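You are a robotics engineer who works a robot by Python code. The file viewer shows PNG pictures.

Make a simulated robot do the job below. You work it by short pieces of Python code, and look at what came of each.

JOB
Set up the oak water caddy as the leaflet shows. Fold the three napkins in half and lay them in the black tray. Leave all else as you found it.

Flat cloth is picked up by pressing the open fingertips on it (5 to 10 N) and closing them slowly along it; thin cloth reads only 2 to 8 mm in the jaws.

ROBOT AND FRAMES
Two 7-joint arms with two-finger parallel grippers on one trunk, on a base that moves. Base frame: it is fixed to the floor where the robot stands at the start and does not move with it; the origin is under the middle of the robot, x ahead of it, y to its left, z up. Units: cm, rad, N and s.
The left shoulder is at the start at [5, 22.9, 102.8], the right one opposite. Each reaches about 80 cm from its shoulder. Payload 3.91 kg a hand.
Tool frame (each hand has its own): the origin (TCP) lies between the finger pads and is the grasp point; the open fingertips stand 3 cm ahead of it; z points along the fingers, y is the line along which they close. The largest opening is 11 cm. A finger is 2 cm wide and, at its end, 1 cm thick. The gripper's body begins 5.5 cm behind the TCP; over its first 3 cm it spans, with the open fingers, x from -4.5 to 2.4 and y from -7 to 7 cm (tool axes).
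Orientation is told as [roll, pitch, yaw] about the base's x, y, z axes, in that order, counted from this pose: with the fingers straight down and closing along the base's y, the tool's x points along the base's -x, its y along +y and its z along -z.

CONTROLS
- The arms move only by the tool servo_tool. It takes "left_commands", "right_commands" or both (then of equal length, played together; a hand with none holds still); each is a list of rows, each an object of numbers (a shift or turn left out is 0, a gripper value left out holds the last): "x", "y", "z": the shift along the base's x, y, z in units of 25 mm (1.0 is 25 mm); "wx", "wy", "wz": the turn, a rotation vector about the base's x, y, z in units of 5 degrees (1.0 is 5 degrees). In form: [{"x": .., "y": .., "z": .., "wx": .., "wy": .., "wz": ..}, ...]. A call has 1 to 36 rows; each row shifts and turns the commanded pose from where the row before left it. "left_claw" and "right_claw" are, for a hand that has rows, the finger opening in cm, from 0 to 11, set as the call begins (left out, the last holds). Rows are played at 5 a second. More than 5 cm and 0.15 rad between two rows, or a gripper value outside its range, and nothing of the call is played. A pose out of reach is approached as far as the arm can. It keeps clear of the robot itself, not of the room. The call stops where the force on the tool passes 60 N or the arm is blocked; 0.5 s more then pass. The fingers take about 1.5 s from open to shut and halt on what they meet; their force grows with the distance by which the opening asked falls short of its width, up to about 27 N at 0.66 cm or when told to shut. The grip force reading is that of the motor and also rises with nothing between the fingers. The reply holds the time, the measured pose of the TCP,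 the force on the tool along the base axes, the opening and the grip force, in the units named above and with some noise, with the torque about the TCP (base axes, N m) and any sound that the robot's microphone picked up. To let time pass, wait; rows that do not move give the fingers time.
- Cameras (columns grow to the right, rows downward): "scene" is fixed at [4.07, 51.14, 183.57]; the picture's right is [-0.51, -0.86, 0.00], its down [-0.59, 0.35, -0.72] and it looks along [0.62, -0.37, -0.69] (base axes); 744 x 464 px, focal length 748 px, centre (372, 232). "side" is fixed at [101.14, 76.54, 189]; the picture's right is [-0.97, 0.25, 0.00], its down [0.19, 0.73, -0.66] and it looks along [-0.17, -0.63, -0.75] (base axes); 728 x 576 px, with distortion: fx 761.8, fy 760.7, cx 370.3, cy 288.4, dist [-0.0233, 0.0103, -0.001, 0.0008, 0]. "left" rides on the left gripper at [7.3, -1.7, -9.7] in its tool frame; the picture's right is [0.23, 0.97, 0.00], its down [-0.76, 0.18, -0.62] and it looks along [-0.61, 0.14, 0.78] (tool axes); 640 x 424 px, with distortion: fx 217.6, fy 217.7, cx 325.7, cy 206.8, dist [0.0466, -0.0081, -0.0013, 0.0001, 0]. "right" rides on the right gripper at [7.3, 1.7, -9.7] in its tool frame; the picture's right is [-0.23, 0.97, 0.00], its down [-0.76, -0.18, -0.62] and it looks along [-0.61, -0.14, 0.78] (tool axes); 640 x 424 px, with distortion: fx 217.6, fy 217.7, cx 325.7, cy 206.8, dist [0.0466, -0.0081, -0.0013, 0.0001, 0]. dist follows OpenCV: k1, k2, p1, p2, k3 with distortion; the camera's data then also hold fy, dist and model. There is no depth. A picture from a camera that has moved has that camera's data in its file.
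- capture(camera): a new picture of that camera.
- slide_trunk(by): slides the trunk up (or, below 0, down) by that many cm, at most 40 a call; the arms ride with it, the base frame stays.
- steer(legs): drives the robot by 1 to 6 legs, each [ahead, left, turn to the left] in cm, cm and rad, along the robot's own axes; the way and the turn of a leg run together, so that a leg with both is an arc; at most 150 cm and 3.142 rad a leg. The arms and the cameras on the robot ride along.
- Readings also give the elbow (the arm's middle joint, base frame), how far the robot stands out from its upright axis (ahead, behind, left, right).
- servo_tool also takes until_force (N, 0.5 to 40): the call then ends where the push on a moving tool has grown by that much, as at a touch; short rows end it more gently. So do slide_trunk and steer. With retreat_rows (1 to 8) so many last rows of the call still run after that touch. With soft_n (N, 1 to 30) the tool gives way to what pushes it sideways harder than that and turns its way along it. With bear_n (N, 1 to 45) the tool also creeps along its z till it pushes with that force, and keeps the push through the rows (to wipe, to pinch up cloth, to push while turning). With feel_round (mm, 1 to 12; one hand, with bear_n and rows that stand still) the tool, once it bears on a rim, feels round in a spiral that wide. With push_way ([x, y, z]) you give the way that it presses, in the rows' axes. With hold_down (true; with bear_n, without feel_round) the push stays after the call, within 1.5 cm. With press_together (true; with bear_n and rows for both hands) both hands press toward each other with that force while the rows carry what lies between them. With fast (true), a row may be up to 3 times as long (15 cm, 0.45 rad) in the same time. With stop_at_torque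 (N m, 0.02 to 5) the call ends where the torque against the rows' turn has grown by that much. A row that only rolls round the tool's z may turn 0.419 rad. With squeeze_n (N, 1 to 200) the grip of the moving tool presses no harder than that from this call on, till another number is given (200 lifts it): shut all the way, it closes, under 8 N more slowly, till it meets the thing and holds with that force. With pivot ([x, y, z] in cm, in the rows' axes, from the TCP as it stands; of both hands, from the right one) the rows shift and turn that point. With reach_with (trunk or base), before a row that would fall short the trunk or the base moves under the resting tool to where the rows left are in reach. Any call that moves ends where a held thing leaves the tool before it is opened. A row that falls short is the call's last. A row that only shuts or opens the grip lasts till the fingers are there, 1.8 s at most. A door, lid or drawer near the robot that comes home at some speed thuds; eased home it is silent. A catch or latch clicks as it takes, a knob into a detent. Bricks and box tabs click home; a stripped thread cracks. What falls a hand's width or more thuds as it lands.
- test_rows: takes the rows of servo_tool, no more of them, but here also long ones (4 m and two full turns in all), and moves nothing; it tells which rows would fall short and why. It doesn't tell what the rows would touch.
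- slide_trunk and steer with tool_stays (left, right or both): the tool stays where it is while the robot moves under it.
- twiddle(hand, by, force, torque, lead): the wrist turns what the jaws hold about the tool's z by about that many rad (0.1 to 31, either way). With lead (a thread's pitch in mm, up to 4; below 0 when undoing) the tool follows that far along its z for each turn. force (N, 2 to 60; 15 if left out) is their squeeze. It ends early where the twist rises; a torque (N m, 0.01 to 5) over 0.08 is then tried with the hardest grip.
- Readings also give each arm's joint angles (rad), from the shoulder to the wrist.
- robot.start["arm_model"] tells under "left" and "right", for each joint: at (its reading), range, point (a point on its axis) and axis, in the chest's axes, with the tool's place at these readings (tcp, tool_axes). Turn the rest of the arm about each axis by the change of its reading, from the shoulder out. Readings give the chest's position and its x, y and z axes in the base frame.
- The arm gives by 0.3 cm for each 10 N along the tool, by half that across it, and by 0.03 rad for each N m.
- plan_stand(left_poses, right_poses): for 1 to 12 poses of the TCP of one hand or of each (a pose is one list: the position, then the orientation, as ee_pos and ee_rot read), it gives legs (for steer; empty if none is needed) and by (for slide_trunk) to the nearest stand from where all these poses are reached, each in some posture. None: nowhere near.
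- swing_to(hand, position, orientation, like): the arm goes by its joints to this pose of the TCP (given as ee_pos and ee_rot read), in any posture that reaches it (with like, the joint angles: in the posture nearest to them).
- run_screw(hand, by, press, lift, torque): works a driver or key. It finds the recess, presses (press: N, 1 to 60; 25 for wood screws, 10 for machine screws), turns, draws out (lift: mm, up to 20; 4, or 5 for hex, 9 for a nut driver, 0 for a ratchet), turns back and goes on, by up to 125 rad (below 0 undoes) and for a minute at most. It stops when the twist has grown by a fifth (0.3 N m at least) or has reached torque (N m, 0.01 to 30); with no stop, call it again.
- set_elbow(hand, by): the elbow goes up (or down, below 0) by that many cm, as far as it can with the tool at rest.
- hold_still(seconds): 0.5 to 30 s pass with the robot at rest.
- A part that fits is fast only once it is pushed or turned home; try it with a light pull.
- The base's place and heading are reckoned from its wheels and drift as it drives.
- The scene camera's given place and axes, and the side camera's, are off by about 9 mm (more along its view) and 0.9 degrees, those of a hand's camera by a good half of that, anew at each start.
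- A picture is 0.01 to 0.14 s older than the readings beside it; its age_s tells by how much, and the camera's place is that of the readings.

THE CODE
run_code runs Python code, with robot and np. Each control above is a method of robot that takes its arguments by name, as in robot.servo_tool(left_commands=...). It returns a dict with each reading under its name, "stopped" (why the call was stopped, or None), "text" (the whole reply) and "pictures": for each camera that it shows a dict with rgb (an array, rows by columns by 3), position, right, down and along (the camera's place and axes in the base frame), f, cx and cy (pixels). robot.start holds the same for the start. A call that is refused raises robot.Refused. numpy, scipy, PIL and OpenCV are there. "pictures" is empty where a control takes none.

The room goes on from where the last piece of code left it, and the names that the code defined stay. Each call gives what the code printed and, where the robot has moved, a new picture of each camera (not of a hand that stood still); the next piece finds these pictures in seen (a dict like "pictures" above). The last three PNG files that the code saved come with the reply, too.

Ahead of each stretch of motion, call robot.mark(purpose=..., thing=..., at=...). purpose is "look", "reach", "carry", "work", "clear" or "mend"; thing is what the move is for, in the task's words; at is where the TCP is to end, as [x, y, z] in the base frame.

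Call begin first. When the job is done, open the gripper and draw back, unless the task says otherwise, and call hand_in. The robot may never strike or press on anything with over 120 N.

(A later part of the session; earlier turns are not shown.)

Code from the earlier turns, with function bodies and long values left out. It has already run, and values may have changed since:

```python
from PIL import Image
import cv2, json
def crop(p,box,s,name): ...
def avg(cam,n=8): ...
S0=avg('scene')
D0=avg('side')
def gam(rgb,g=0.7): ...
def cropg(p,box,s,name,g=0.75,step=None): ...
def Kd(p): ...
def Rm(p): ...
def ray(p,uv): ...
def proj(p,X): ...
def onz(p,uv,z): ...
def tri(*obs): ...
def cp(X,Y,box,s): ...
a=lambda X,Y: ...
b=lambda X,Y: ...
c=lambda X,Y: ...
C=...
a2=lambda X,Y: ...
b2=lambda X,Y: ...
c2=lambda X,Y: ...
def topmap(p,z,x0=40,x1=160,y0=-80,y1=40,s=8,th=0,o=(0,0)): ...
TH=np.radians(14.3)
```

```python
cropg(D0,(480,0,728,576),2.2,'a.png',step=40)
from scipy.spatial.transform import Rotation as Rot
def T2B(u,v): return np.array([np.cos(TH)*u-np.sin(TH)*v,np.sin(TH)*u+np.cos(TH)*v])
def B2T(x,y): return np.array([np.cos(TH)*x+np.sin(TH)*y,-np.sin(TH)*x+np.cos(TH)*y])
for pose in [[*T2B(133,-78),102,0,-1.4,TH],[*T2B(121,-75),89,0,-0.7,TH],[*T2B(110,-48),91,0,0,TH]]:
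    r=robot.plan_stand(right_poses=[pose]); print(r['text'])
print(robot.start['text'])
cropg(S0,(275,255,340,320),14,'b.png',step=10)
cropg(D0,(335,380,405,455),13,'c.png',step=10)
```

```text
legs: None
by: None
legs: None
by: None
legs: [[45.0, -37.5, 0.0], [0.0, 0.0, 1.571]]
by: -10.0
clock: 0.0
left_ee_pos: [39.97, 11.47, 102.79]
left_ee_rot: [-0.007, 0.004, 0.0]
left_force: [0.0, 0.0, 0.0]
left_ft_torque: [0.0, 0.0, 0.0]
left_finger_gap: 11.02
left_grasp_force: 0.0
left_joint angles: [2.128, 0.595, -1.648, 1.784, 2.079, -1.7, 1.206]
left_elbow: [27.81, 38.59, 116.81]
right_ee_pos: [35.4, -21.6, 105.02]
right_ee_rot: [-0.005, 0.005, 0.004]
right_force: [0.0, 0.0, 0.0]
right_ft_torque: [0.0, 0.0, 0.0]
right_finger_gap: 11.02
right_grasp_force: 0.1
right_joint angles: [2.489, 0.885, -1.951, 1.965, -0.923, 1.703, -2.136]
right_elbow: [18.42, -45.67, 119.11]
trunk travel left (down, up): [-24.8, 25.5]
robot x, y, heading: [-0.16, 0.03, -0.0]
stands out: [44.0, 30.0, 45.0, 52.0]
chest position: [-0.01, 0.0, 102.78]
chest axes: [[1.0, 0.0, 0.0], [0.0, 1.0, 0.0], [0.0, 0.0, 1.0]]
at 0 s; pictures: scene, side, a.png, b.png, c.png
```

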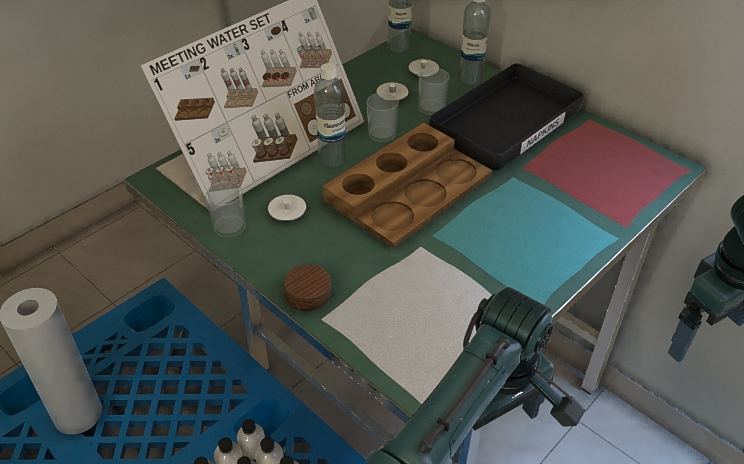

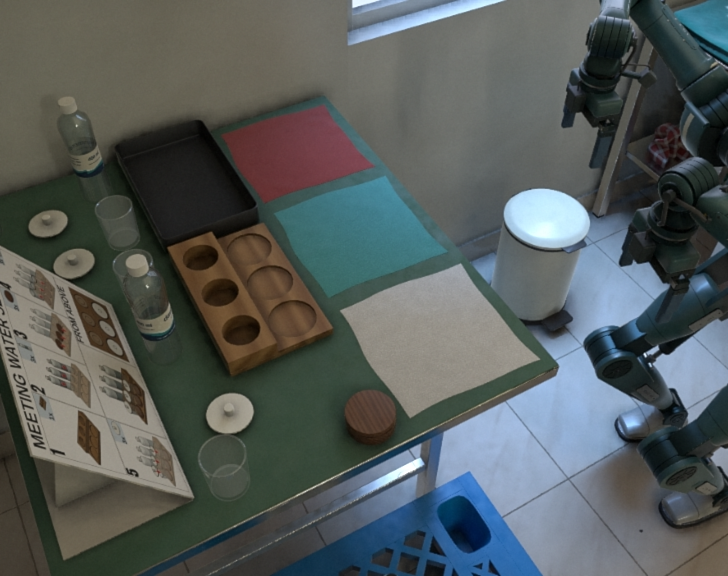

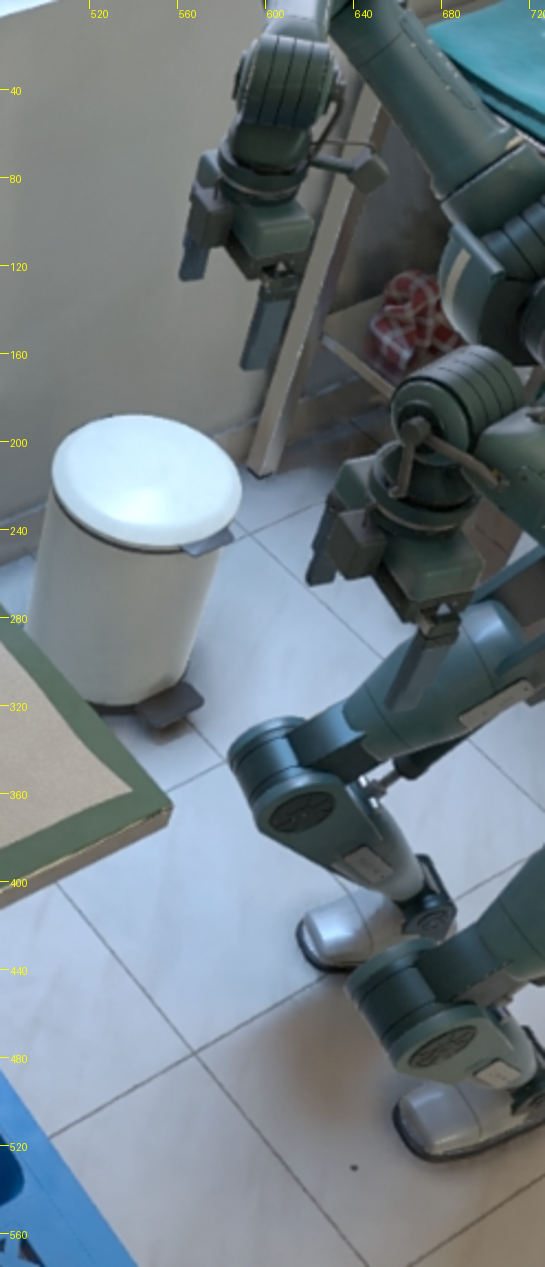

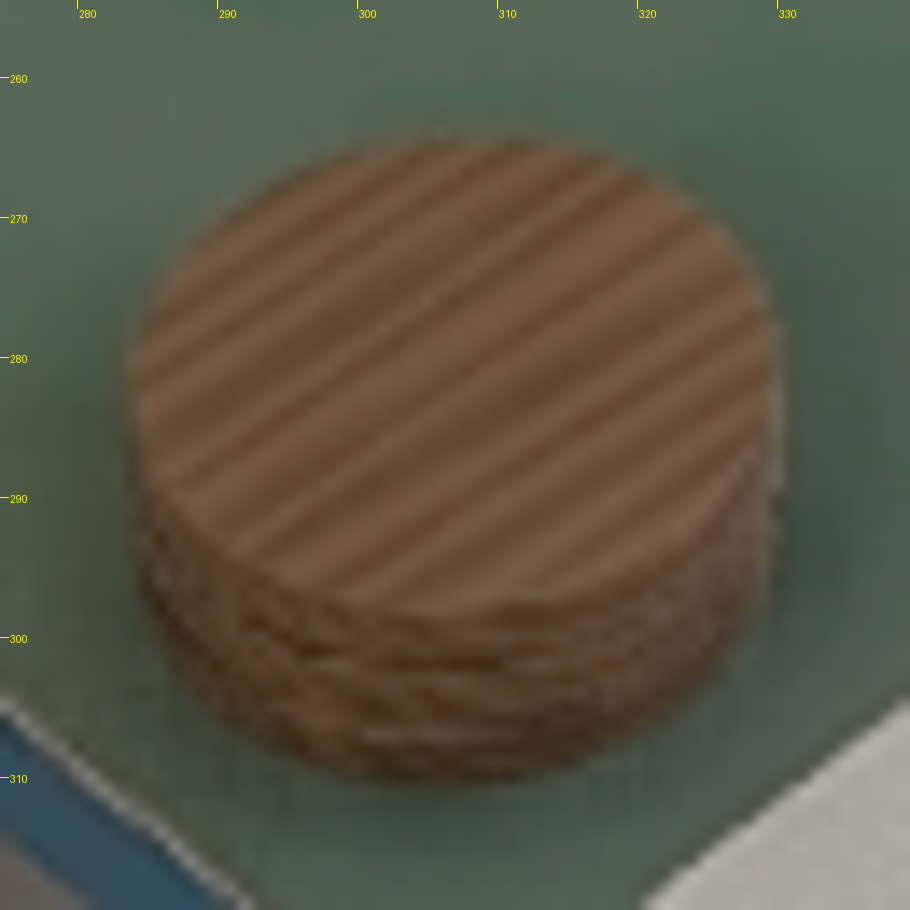

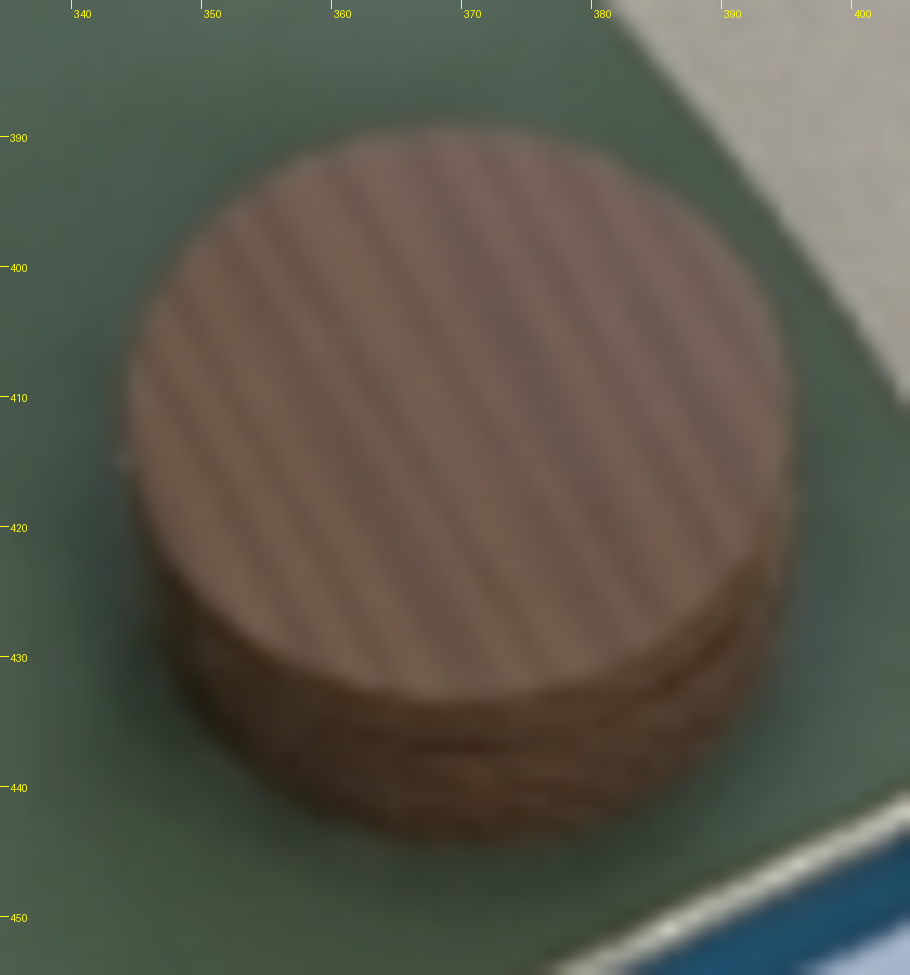

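```python
R0=np.diag([-1.,1,-1])
def rpy2R(r): return Rot.from_euler('xyz',r).as_matrix()@R0
def R2rpy(R): return Rot.from_matrix(R@R0.T).as_euler('xyz')
def Rz(a): return Rot.from_euler('z',a).as_matrix()
def Ry(a): return Rot.from_euler('y',a).as_matrix()
def ori(az,tilt,roll):
    "az: heading of the fingers (deg, base), tilt from straight down (deg), roll about tool z (180: camera ahead/on top)"
    return Rz(np.radians(az))@Ry(-np.radians(tilt))@R0@Rz(np.radians(roll))
for name,uv,z,tilts in [('B3',(133,-78),103,(90,75)),('B3',(130,-77),103,(90,75)),('B3',(125,-75),103,(90,75)),('LA',(121,-75),89,(45,60)),('B2',(110.5,-79.5),103,(90,45))]:
  for t in tilts:
    for az in (14,0,-15):
        r=robot.plan_stand(right_poses=[[*T2B(*uv),z,*R2rpy(ori(az,t,180))]])
        L=r['legs']
        print(name,uv,t,az,L,r['by'], B2T(*L[0][:2]) if L else '')
```

```text
solution.py:74: UserWarning: Gimbal lock detected. Setting third angle to zero since it is not possible to uniquely determine all angles.
B3 (133, -78) 90 14 None None 
B3 (133, -78) 90 0 None None 
B3 (133, -78) 90 -15 None None 
B3 (133, -78) 75 14 None None 
B3 (133, -78) 75 0 None None 
B3 (133, -78) 75 -15 None None 
B3 (130, -77) 90 14 None None 
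B3 (130, -77) 90 0 None None 
B3 (130, -77) 90 -15 None None 
B3 (130, -77) 75 14 None None 
B3 (130, -77) 75 0 None None 
B3 (130, -77) 75 -15 None None 
B3 (125, -75) 90 14 [[45.0, -37.5, 0.0], [0.0, 0.0, 1.571]] -10.0 [ 34.34 -47.45]
B3 (125, -75) 90 0 [[45.0, -37.5, 0.0], [0.0, 0.0, 1.571]] -10.0 [ 34.34 -47.45]
B3 (125, -75) 90 -15 [[45.0, -37.5, 0.0], [0.0, 0.0, 1.571]] -10.0 [ 34.34 -47.45]
B3 (125, -75) 75 14 [[45.0, -37.5, 0.0], [0.0, 0.0, 1.571]] -10.0 [ 34.34 -47.45]
B3 (125, -75) 75 0 [[45.0, -37.5, 0.0], [0.0, 0.0, 1.571]] -10.0 [ 34.34 -47.45]
B3 (125, -75) 75 -15 [[45.0, -37.5, 0.0], [0.0, 0.0, 1.571]] -10.0 [ 34.34 -47.45]
LA (121, -75) 45 14 [[45.0, -37.5, 0.0], [0.0, 0.0, 1.571]] -10.0 [ 34.34 -47.45]
LA (121, -75) 45 0 [[45.0, -37.5, 0.0], [0.0, 0.0, 1.571]] -10.0 [ 34.34 -47.45]
LA (121, -75) 45 -15 [[45.0, -37.5, 0.0], [0.0, 0.0, 1.571]] -10.0 [ 34.34 -47.45]
LA (121, -75) 60 14 [[45.0, -37.5, 0.0], [0.0, 0.0, 1.571]] -10.0 [ 34.34 -47.45]
LA (121, -75) 60 0 [[45.0, -37.5, 0.0], [0.0, 0.0, 1.571]] -10.0 [ 34.34 -47.45]
LA (121, -75) 60 -15 [[45.0, -37.5, 0.0], [0.0, 0.0, 1.571]] -10.0 [ 34.34 -47.45]
B2 (110.5, -79.5) 90 14 [[45.0, -37.5, 0.0], [0.0, 0.0, 0.524]] 0.0 [ 34.34 -47.45]
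B2 (110.5, -79.5) 90 0 [[45.0, -37.5, 0.0], [0.0, 0.0, 0.524]] 0.0 [ 34.34 -47.45]
B2 (110.5, -79.5) 90 -15 [[45.0, -37.5, 0.0], [0.0, 0.0, 0.524]] 0.0 [ 34.34 -47.45]
B2 (110.5, -79.5) 45 14 [[52.5, -45.0, 0.0], [0.0, 0.0, 0.262]] 10.0 [ 39.76 -56.57]
B2 (110.5, -79.5) 45 0 [[52.5, -45.0, 0.0], [0.0, 0.0, 0.262]] 10.0 [ 39.76 -56.57]
B2 (110.5, -79.5) 45 -15 [[45.0, -37.5, 0.0], [0.0, 0.0, 0.524]] 10.0 [ 34.34 -47.45]
at 0 s; pictures: scene, side
```

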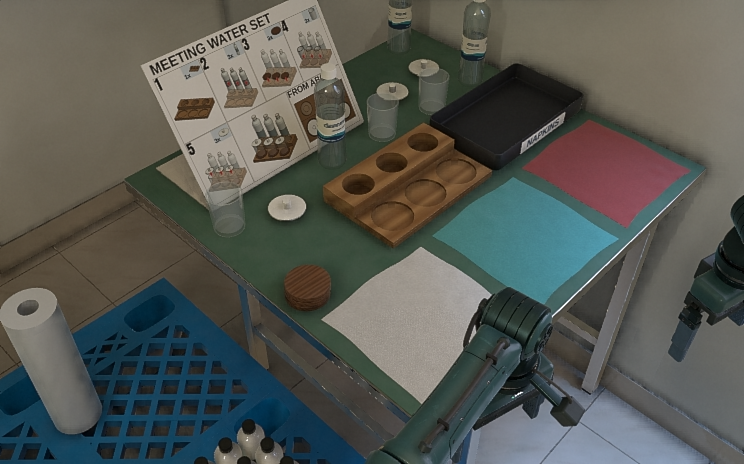

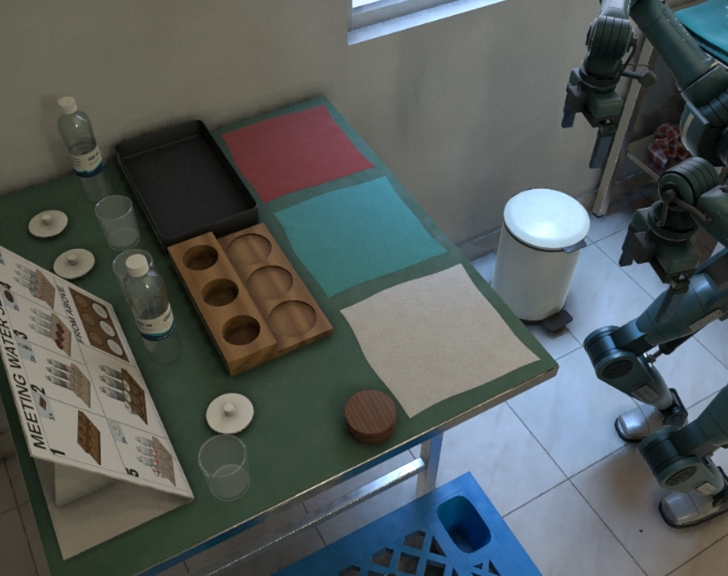

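```python
import warnings; warnings.filterwarnings('ignore')
from scipy.optimize import least_squares
from scipy.ndimage import map_coordinates, gaussian_filter
from PIL import ImageDraw
def circ(c,r,n=72,a0=0,a1=360):
    t=np.radians(np.linspace(a0,a1,n,endpoint=False)); return np.c_[c[0]+r*np.cos(t),c[1]+r*np.sin(t),np.full(n,c[2])]
def samp(rgb,uv):
    return np.stack([map_coordinates(rgb[...,k].astype(float),[uv[...,1],uv[...,0]],order=3,mode='nearest') for k in range(3)],-1)
def edgepts(p,c,r,w=2.5,n=72,a0=0,a1=360):
    uv=proj(p,circ(c,r,n,a0,a1)); uv2=proj(p,circ(c,r,n,a0+.5,a1+.5)); t=uv2-uv; t/=np.linalg.norm(t,axis=1)[:,None]; nn=np.c_[t[:,1],-t[:,0]]
    s=np.arange(-w,w+.01,.1); Q=uv[:,None]+s[None,:,None]*nn[:,None]
    I=np.sqrt(np.maximum(samp(p['rgb'],Q),0)); g=np.linalg.norm(np.gradient(I,axis=1),axis=2); i=g.argmax(1)
    ok=(i>0)&(i<len(s)-1)
    return Q[np.arange(n),i][ok],g.max(1)[ok]
def rays(p,uv):
    K,d=Kd(p); n=cv2.undistortPointsIter(np.array(uv,float).reshape(-1,1,2),K,d,None,None,(3,50,1e-9))[:,0]
    return np.c_[n,np.ones(len(n))]@Rm(p)
def onzs(p,uv,z):
    v=rays(p,uv); o=np.array(p['position']); return o+v*((z-o[2])/v[:,2])[:,None]
def fitcirc(ps,c,r,w=2.5,fixz=False,fixr=False,its=3,**k):
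    x=np.r_[c,r].astype(float)
    for it in range(its):
        E=[edgepts(p,x[:3],x[3],w if it==0 else min(w,1.8),**k) for p in ps]
        def f(y):
            z=c[2] if fixz else y[2]; rr=r if fixr else y[3]
            return np.concatenate([(np.linalg.norm(onzs(p,e,z)[:,:2]-y[:2],axis=1)-rr)*np.minimum(g/np.median(g),1) for p,(e,g) in zip(ps,E)]+[[(y[2]-z),(y[3]-rr)]])
        s=least_squares(f,x,loss='cauchy',f_scale=.05); x=s.x
    return x,np.median(np.abs(s.fun))
F={}
for k,r in dict(hL=3.15,hM=3.15,hR=3.15,rL=4.1,rM=4.1,rR=4.1,coast=4.0).items():
    X,_=tri((S0,C[k][0]),(D0,C[k][1])); F[k],e=fitcirc([S0,D0],X,r); print(k,F[k],round(e,3),B2T(*F[k][:2]))
for k,(u,v) in dict(lidA=(a(495,270),b(193,575)),lidB=(a(370,365),b(297,736)),lidC=(c(428,229),a2(210,571))).items():
    X,_=tri((S0,u),(D0,v)); F[k],e=fitcirc([S0,D0],X,3.8); print(k,F[k],round(e,3),B2T(*F[k][:2]))
def overlay(p,curves,box,s,name,g=.75,pts=[]):
    im=cropg(p,box,s,name,g=g); d=ImageDraw.Draw(im)
    for cu in curves:
        for u,v in proj(p,cu):
            X,Y=(u+.5-box[0])*s,(v+.5-box[1])*s; d.ellipse([X-1,Y-1,X+1,Y+1],fill=(255,0,0))
    for u,v in pts:
        X,Y=(u+.5-box[0])*s,(v+.5-box[1])*s; d.ellipse([X-1,Y-1,X+1,Y+1],fill=(0,255,0))
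    im.save(name); return im
overlay(D0,[circ(f[:3],f[3],36) for f in F.values()],(170,210,410,460),5,'a.png')
cropg(S0,(305,55,405,175),10,'b.png',step=10,g=.6)
cropg(S0,(375,0,495,120),9,'c.png',step=10,g=.6)
```

```text
hL [102.33  -4.14  89.17   3.16] 0.027 [ 98.13 -29.29]
hM [104.66 -13.23  89.28   3.16] 0.034 [ 98.15 -38.67]
hR [107.   -22.31  89.4    3.15] 0.038 [ 98.17 -48.05]
rL [93.36 -6.55 86.53  4.11] 0.035 [ 88.85 -29.41]
rM [ 95.71 -15.71  86.62   4.08] 0.034 [ 88.87 -38.86]
rR [ 98.05 -24.69  86.8    4.1 ] 0.051 [ 88.91 -48.14]
coast [85.34 15.79 87.96  3.97] 0.034 [86.6  -5.78]
lidA [134.64 -41.2   86.96   3.76] 0.045 [120.29 -73.18]
lidB [129.91 -29.26  86.73   3.81] 0.048 [118.66 -60.44]
lidC [106.44   9.55  86.22   3.76] 0.038 [105.5  -17.04]
at 0 s; pictures: a.png, b.png, c.png
```

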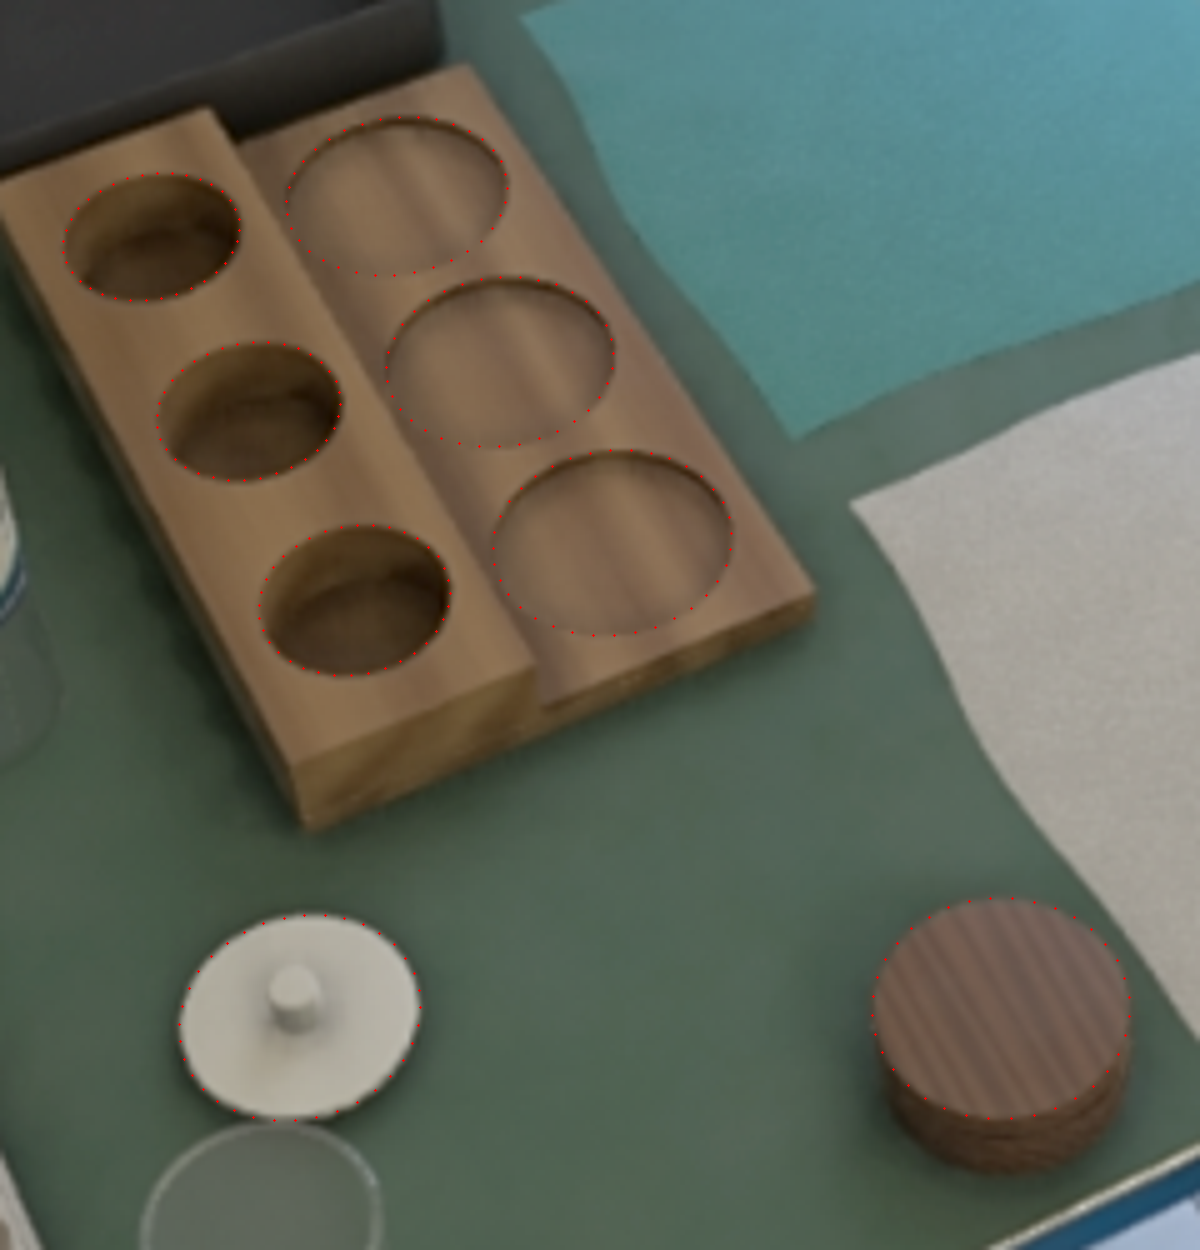

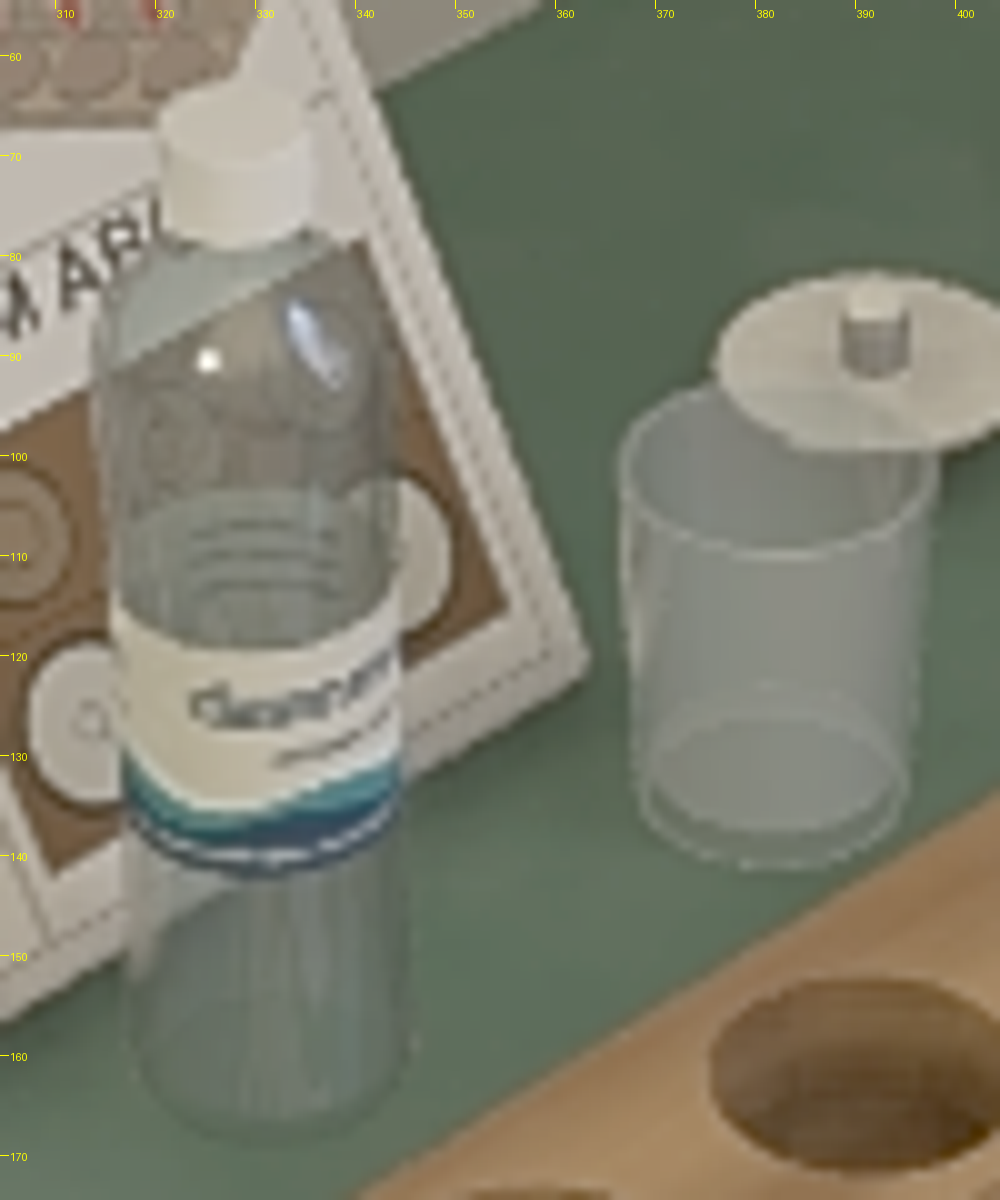

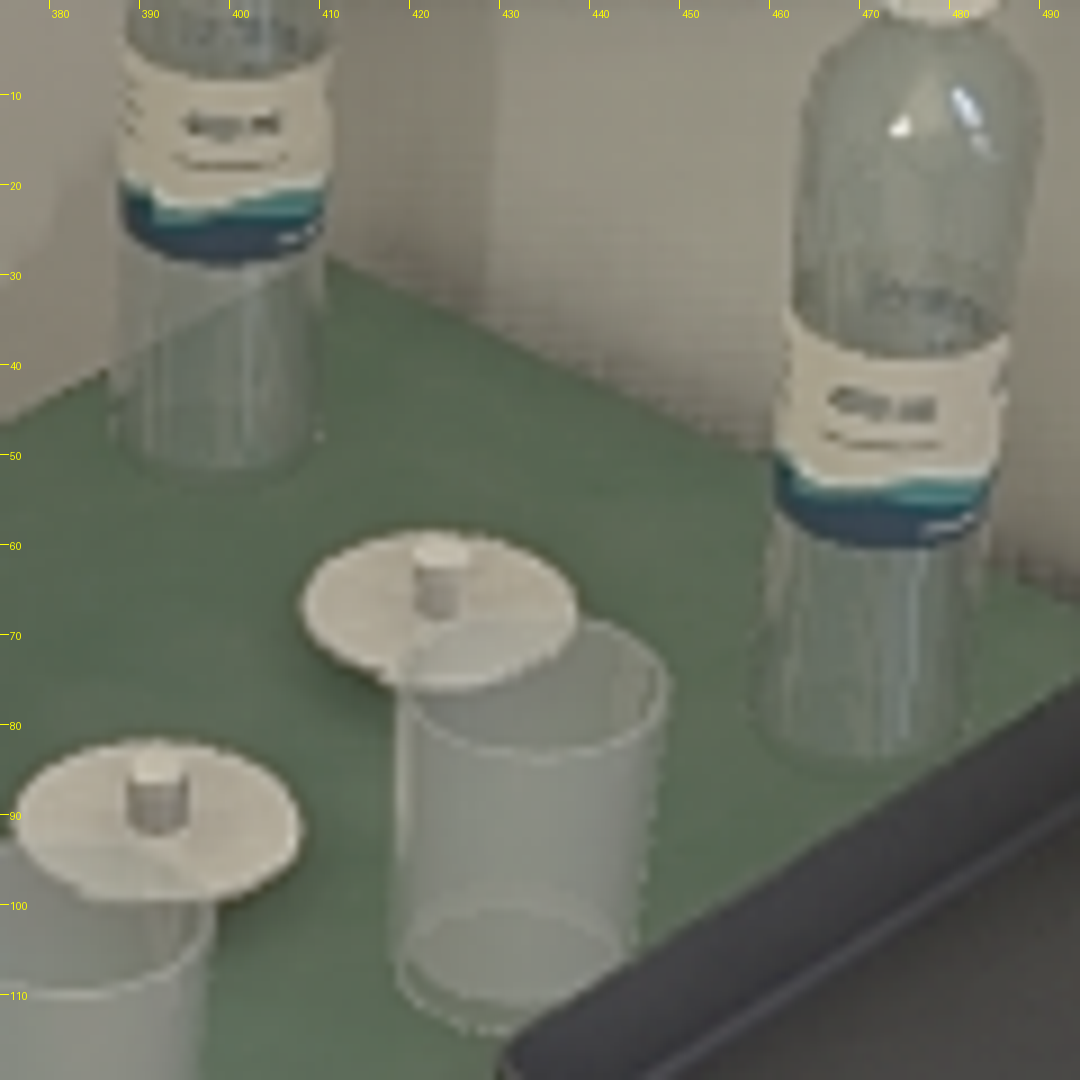

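```python
L0=avg('left',6); Rr0=avg('right',6)
cropg(L0,(80,160,340,280),5,'a.png',step=20)
cropg(Rr0,(350,130,610,270),5,'b.png',step=20)
im1=cropg(D0,(550,90,690,340),4.5,'c.png',step=20); im2=cropg(S0,(650,270,744,380),7,'c.png',step=20); im3=cropg(S0,(505,395,560,435),7,'c.png',step=20)
im=Image.new('RGB',(im1.width+im2.width,im1.height)); im.paste(im1,(0,0)); im.paste(im2,(im1.width,0)); im.paste(im3,(im1.width,800)); im.save('c.png'); print(im1.width)
```

```text
630
at 0 s; pictures: a.png, b.png, c.png
```

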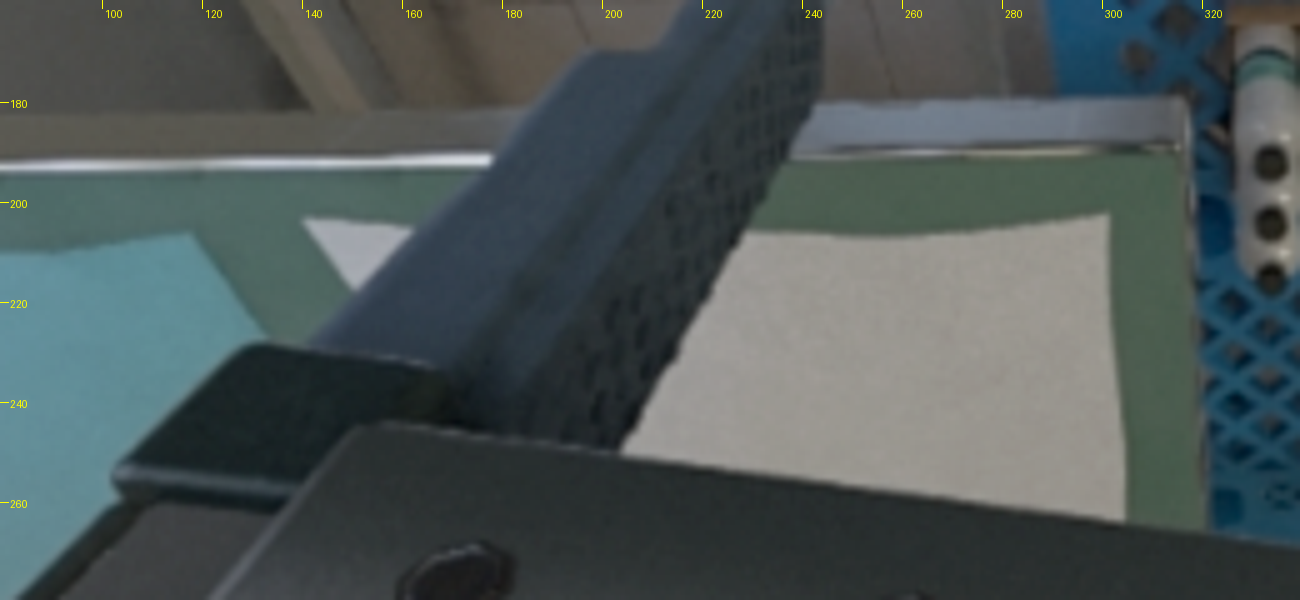

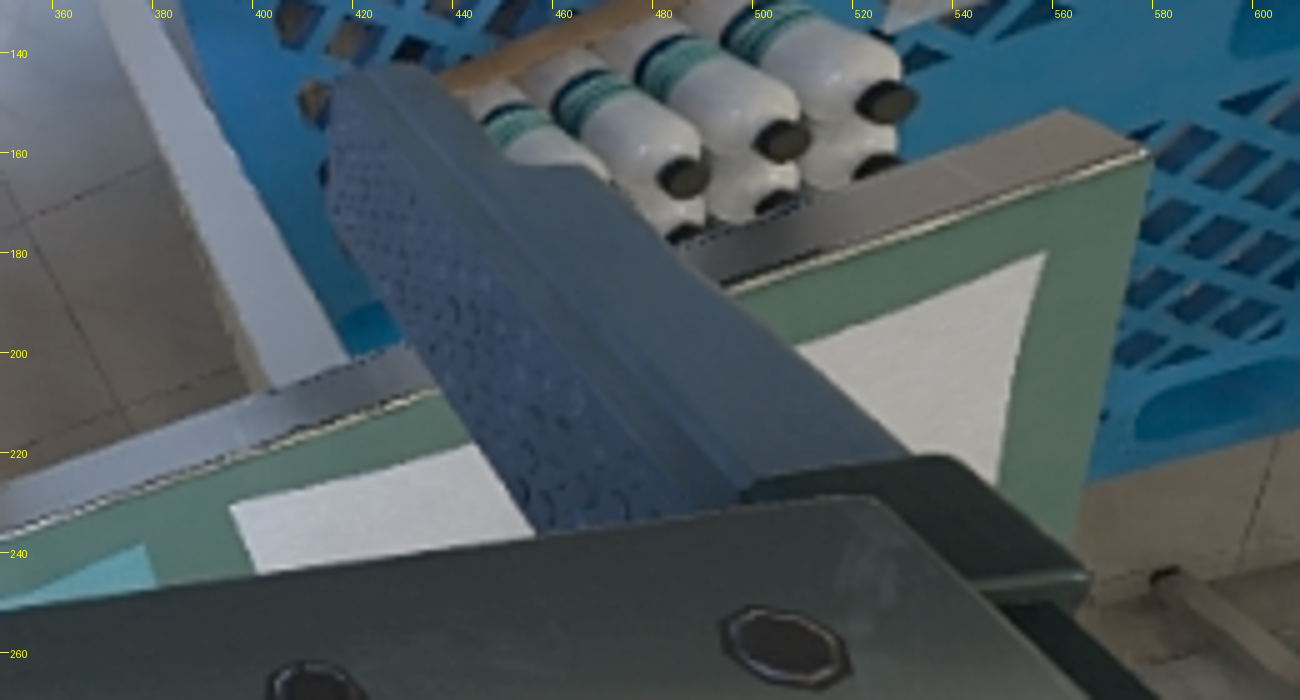

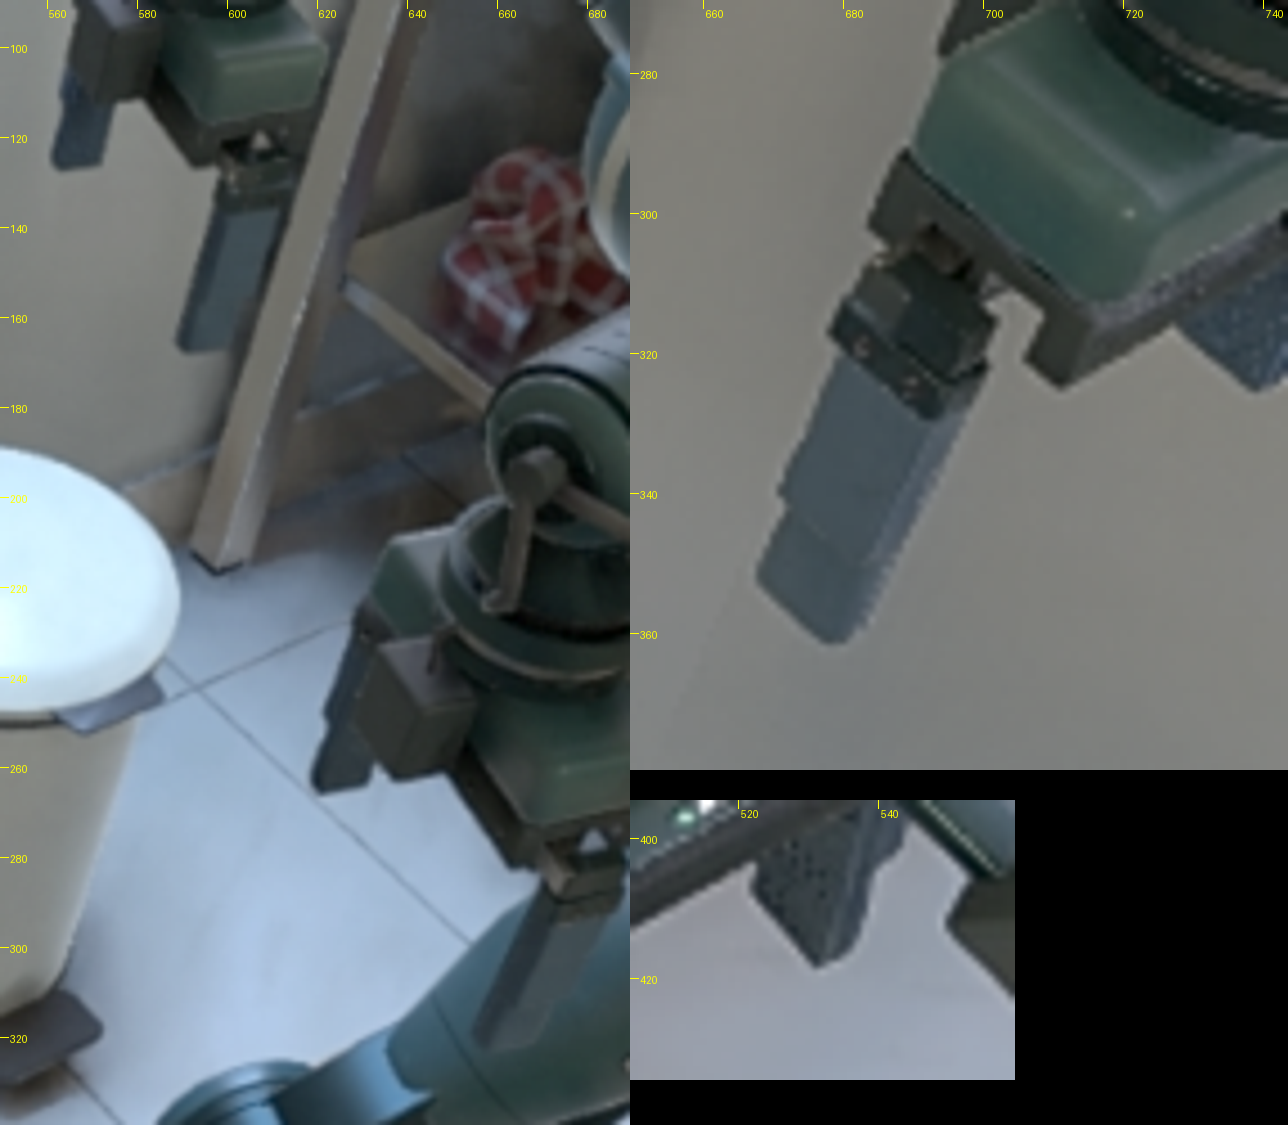

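```python
st=robot.start
def pose(r,h): return np.array(r[h+'_ee_pos'],float),rpy2R(r[h+'_ee_rot'])
def adj(p,d):
    q=dict(p); R=Rm(p)@Rot.from_rotvec(d[3:]).as_matrix().T
    q['position']=np.array(p['position'])+d[:3]; q['right'],q['down'],q['along']=R; return q
l=lambda X,Y:cp(X,Y,(80,160),5); rr_=lambda X,Y:cp(X,Y,(350,130),5)
OBS={k:[('S',v[0]),('D',v[1])] for k,v in C.items() if k not in('cadML','tabFR','glassL','glassM','glassR','cap1')}
for k in ('hL','hM','hR','rL','rM','rR','coast'): OBS[k]=[('S',proj(S0,F[k][:3])[0]),('D',proj(D0,F[k][:3])[0])]
OBS['whFL']=[('D',a2(1297,381)),('L',l(1109,213)),('R',rr_(1046,252))]
OBS['whFR']=[('D',a2(1018,46)),('L',l(302,217)),('R',rr_(229,506))]
OBS['tealFL']=[('D',b2(992,687)),('L',l(192,233)),('R',rr_(145,543))]
tips=[('D',cp(204,351,(550,90),4.5),'right',(0,6.4,3)),('D',cp(78,167,(550,90),4.5),'right',(0,-5.5,3)),('D',cp(342,789,(550,90),4.5),'left',(0,-5.5,3)),('D',cp(502,1046,(550,90),4.5),'left',(0,6.4,3)),
('S',cp(163,610,(650,270),7),'right',(0,6.4,3)),('S',cp(585,356,(650,270),7),'right',(0,-5.5,3)),('S',cp(155,127,(505,395),7),'left',(0,-5.5,3))]
for cam,uv,h,t in tips:
    p_,R_=pose(st,h); print(cam,h,np.array(uv)-proj(dict(S=S0,D=D0)[cam],p_+R_@t)[0])
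groups=[['redBL','redBR','tealBR','tealBL','redFR','redFL','tealFR','whBR','whBL','whFL','whFR','tealFL'],['hL','hM','hR','cadBL','cadBR','cadMR'],['rL','rM','rR','cadFL','cadFR'],['lidA','lidB','lidC']]
keys=list(OBS); base=dict(S=S0,D=D0,L=L0,R=Rr0)
X0=np.array([tri(*[(base[c_],uv) for c_,uv in OBS[k]])[0] for k in keys])
def unpack(x): return {c_:adj(base[c_],x[6*i:6*i+6]) for i,c_ in enumerate('SDLR')},dict(zip(keys,x[24:].reshape(-1,3)))
def res(x):
    cs,X=unpack(x); r=[]
    for k in keys:
        for c_,uv in OBS[k]: r+=list((proj(cs[c_],X[k])[0]-uv)/.35)
    for cam,uv,h,t in tips:
        p_,R_=pose(st,h); r+=list((proj(cs[cam],p_+R_@t)[0]-uv)/2.5)
    for g in groups:
        z=np.array([X[k][2] for k in g]); r+=list((z-z.mean())/.08)
    for i,(sp,sr) in enumerate([(.6,.009),(.6,.009),(.4,.007),(.4,.007)]): r+=list(x[6*i:6*i+3]/sp)+list(x[6*i+3:6*i+6]/sr)
    return np.array(r)
s=least_squares(res,np.r_[np.zeros(24),X0.ravel()],loss='soft_l1',x_scale='jac')
cs,XW=unpack(s.x); print(s.x[:24].reshape(4,6)*[1,1,1,57.3,57.3,57.3],s.cost)
for k in keys: print(k,XW[k],B2T(*XW[k][:2]))
dS,dD=s.x[:6].copy(),s.x[6:12].copy()
```

```text
D right [-3.47  5.76]
D right [-3.13  4.72]
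D left [-1.83  5.88]
D left [-2.79  7.12]
S right [-4.97 -2.37]
S right [-4.73 -2.77]
S left [-3.42  0.27]
[[ 0.44 -0.04  0.22 -0.01  0.34 -0.41]
 [-0.36 -0.35  0.24  0.01  0.3   0.17]
 [-0.02 -0.09 -0.13  0.11  0.1  -0.13]
 [-0.18 -0.    0.19 -0.03 -0.03  0.12]] 12.827455765090194
cadBL [104.36   1.4   89.1 ] [101.47 -24.42]
cadBR [112.   -27.31  88.99] [101.78 -54.12]
cadMR [103.72 -29.38  89.05] [ 93.25 -54.09]
cadFL [86.37 -3.33 86.43] [ 82.87 -24.56]
cadFR [ 93.74 -31.97  86.44] [ 82.94 -54.14]
hL [101.67  -4.81  88.99] [ 97.33 -29.77]
hM [104.05 -13.98  89.  ] [ 97.37 -39.25]
hR [106.43 -23.17  89.01] [ 97.41 -48.75]
rL [92.68 -7.18 86.43] [ 88.03 -29.85]
rM [ 95.05 -16.41  86.43] [ 88.05 -39.38]
rR [ 97.44 -25.52  86.45] [ 88.11 -48.8 ]
redBL [ 92.48 -39.11  84.99] [ 79.95 -60.74]
redBR [ 98.22 -63.31  85.02] [ 79.54 -85.61]
tealBR [ 91.15 -35.66  85.02] [ 79.51 -57.07]
tealBL [ 85.28 -11.42  85.01] [ 79.81 -32.13]
lidA [134.31 -42.44  87.75] [119.66 -74.29]
lidB [129.42 -30.31  87.76] [117.93 -61.34]
redFR [ 73.75 -68.74  85.03] [ 54.48 -84.82]
redFL [ 68.   -44.71  84.98] [ 54.85 -60.12]
tealFR [ 66.63 -41.27  84.97] [ 54.37 -56.45]
whBR [84.11 -8.   85.02] [ 79.52 -28.53]
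whBL [78.33 16.22 84.99] [79.9  -3.63]
coast [84.61 15.31 88.12] [85.77 -6.06]
lidC [105.73   8.83  87.74] [104.63 -17.56]
whFL [53.74 10.57 85.  ] [54.69 -3.03]
whFR [ 59.6  -13.69  84.99] [ 54.38 -27.99]
tealFL [ 61.   -17.02  85.03] [ 54.9  -31.56]
at 0 s; pictures: none, as the robot has not moved
```

```python
S=adj(S0,dS); D=adj(D0,dD); TH=np.radians(14.5)
def show(k,X): print(k,np.round(X,2),'T',B2T(*X[:2]))
G={}
for k,r in dict(hL=3.15,hM=3.15,hR=3.15,rL=4.1,rM=4.1,rR=4.1,coast=4.0).items():
    G[k],e=fitcirc([S,D],XW[k],r); show(k,G[k])
for k in ('lidA','lidB','lidC'):
    G[k],e=fitcirc([S,D],np.r_[XW[k][:2],86.2],3.8); show(k,G[k])
for k in ('glassL','glassM','glassR'):
    X,_=tri((S,C[k][0]),(D,C[k][1])); G[k]=X; show(k,X)
show('cap1',tri((S,C['cap1'][0]),(D,C['cap1'][1]))[0])
show('cap2',onz(D,b(266,86),107.9))
sc=lambda X,Y:cp(X,Y,(375,0),9); sb=lambda X,Y:cp(X,Y,(305,55),10)
for n,(u1,u2) in dict(b1=(sb(122,780),sb(403,780)),b2=(sc(773,485),sc(998,490)),b3=(sc(119,205),sc(327,205))).items():
    for z in (92.5,93,93.5):
        A,B=onz(S,u1,z),onz(S,u2,z); print(n,z,B2T(*((A+B)/2)[:2]),np.linalg.norm(A-B))
show('leafTL',tri((S,cp(55,327,(130,0),5)),(D,(30,457)))[0]); show('leafBL',onz(D,a2(85,870),85)); show('leafBR',onz(D,b(445,897),85))
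for n,(u,v) in dict(trBL=(a(522,476),b(655,634)),trBR=(a(868,255),b(461,265)),trFR=(a(1132,380),b(800,160)),trFL=(a(795,618),b(1027,500))).items(): show(n,tri((S,u),(D,v))[0])
show('tabFR',onz(D,b2(495,62),85)); show('tabFL',onz(D,a2(1358,405),85)); show('tabBR',onz(S,sc(333,258),85))
show('skirt',onz(S,c2(900,1133),0)); show('skirtTop',onz(S,c2(900,1040),7));show('skirtD',onz(D,b2(1100,640),7))
show('legFR',onz(S,c2(665,1028),0))
def cyl(c,r,z0,z1): return [circ([c[0],c[1],z],r,40) for z in (z0,z1)]
bb={'b1':T2B(109.7,-34.5),'b2':T2B(109.7,-80),'b3':T2B(132.4,-78.5)}
cur=sum([cyl(v,2.95,85,92.3)+cyl(v,2.95,97.5,102)+cyl(v,1.5,105.9,107.9) for v in bb.values()],[])+sum([cyl(G[k],3.0,85,85)+cyl(G[k],3.4,93.6,93.6) for k in('glassL','glassM','glassR')],[])
overlay(S,cur,(305,0,500,175),6,'a.png',g=.6); overlay(D,cur,(30,85,260,510),3.3,'b.png',g=.6)
```

```text
hL [101.68  -4.83  88.95   3.17] T [ 97.23 -30.13]
hM [104.06 -14.03  88.94   3.17] T [ 97.23 -39.64]
hR [106.44 -23.25  88.94   3.16] T [ 97.23 -49.16]
rL [92.68 -7.16 86.47  4.13] T [ 87.93 -30.14]
rM [ 95.06 -16.39  86.44   4.12] T [ 87.93 -39.67]
rR [ 97.43 -25.57  86.46   4.13] T [ 87.92 -49.15]
coast [84.61 15.32 88.15  3.97] T [85.75 -6.35]
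lidA [134.42 -42.63  85.98   3.79] T [119.46 -74.93]
lidB [129.58 -30.46  85.9    3.83] T [117.83 -61.94]
lidC [105.76   8.9   86.02   3.76] T [104.62 -17.87]
glassL [107.39  20.34  93.38] T [109.07  -7.2 ]
glassM [117.61 -20.28  93.51] T [108.78 -49.08]
glassR [120.29 -35.33  93.55] T [107.61 -64.32]
cap1 [114.58  -6.08 107.88] T [109.4  -34.58]
cap2 [124.73 -49.4  107.9 ] T [108.38 -79.06]
b1 92.5 [109.54 -34.7 ] 5.726454951318107
b1 93 [109.03 -34.24] 5.695090576431274
b1 93.5 [108.52 -33.79] 5.663726201544442
b2 92.5 [108.25 -79.18] 5.827288204834469
b2 93 [107.75 -78.48] 5.795371555985609
b2 93.5 [107.25 -77.78] 5.76345490713674
b3 92.5 [130.63 -78.03] 5.730640771226641
b3 93 [130.   -77.34] 5.699253470179369
b3 93.5 [129.38 -76.65] 5.667866169132124
leafTL [127.51  25.49 111.29] T [129.83  -7.25]
leafBL [112.84  21.55  85.  ] T [114.65  -7.39]
leafBR [123.36 -19.48  85.  ] T [114.55 -49.75]
trBL [112.47 -29.44  89.02] T [101.52 -56.66]
trBR [120.27 -59.62  89.06] T [101.51 -87.83]
trFR [102.11 -63.89  89.24] T [ 82.86 -87.42]
trFL [ 94.41 -33.81  89.54] T [ 82.94 -56.37]
tabFR [ 73.18 -72.35  85.  ] T [ 52.73 -88.37]
tabFL [51.46 12.61 85.  ] T [52.97 -0.67]
tabBR [153.29 -51.63  85.  ] T [135.48 -88.36]
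skirt [ 60.26 -76.57   0.  ] T [ 39.17 -89.22]
skirtTop [ 64.13 -78.03   7.  ] T [ 42.55 -91.6 ]
skirtD [ 20.68 -89.86   7.  ] T [ -2.48 -92.18]
legFR [ 77.37 -67.35   0.  ] T [ 58.05 -84.57]
at 0 s; pictures: a.png, b.png
```

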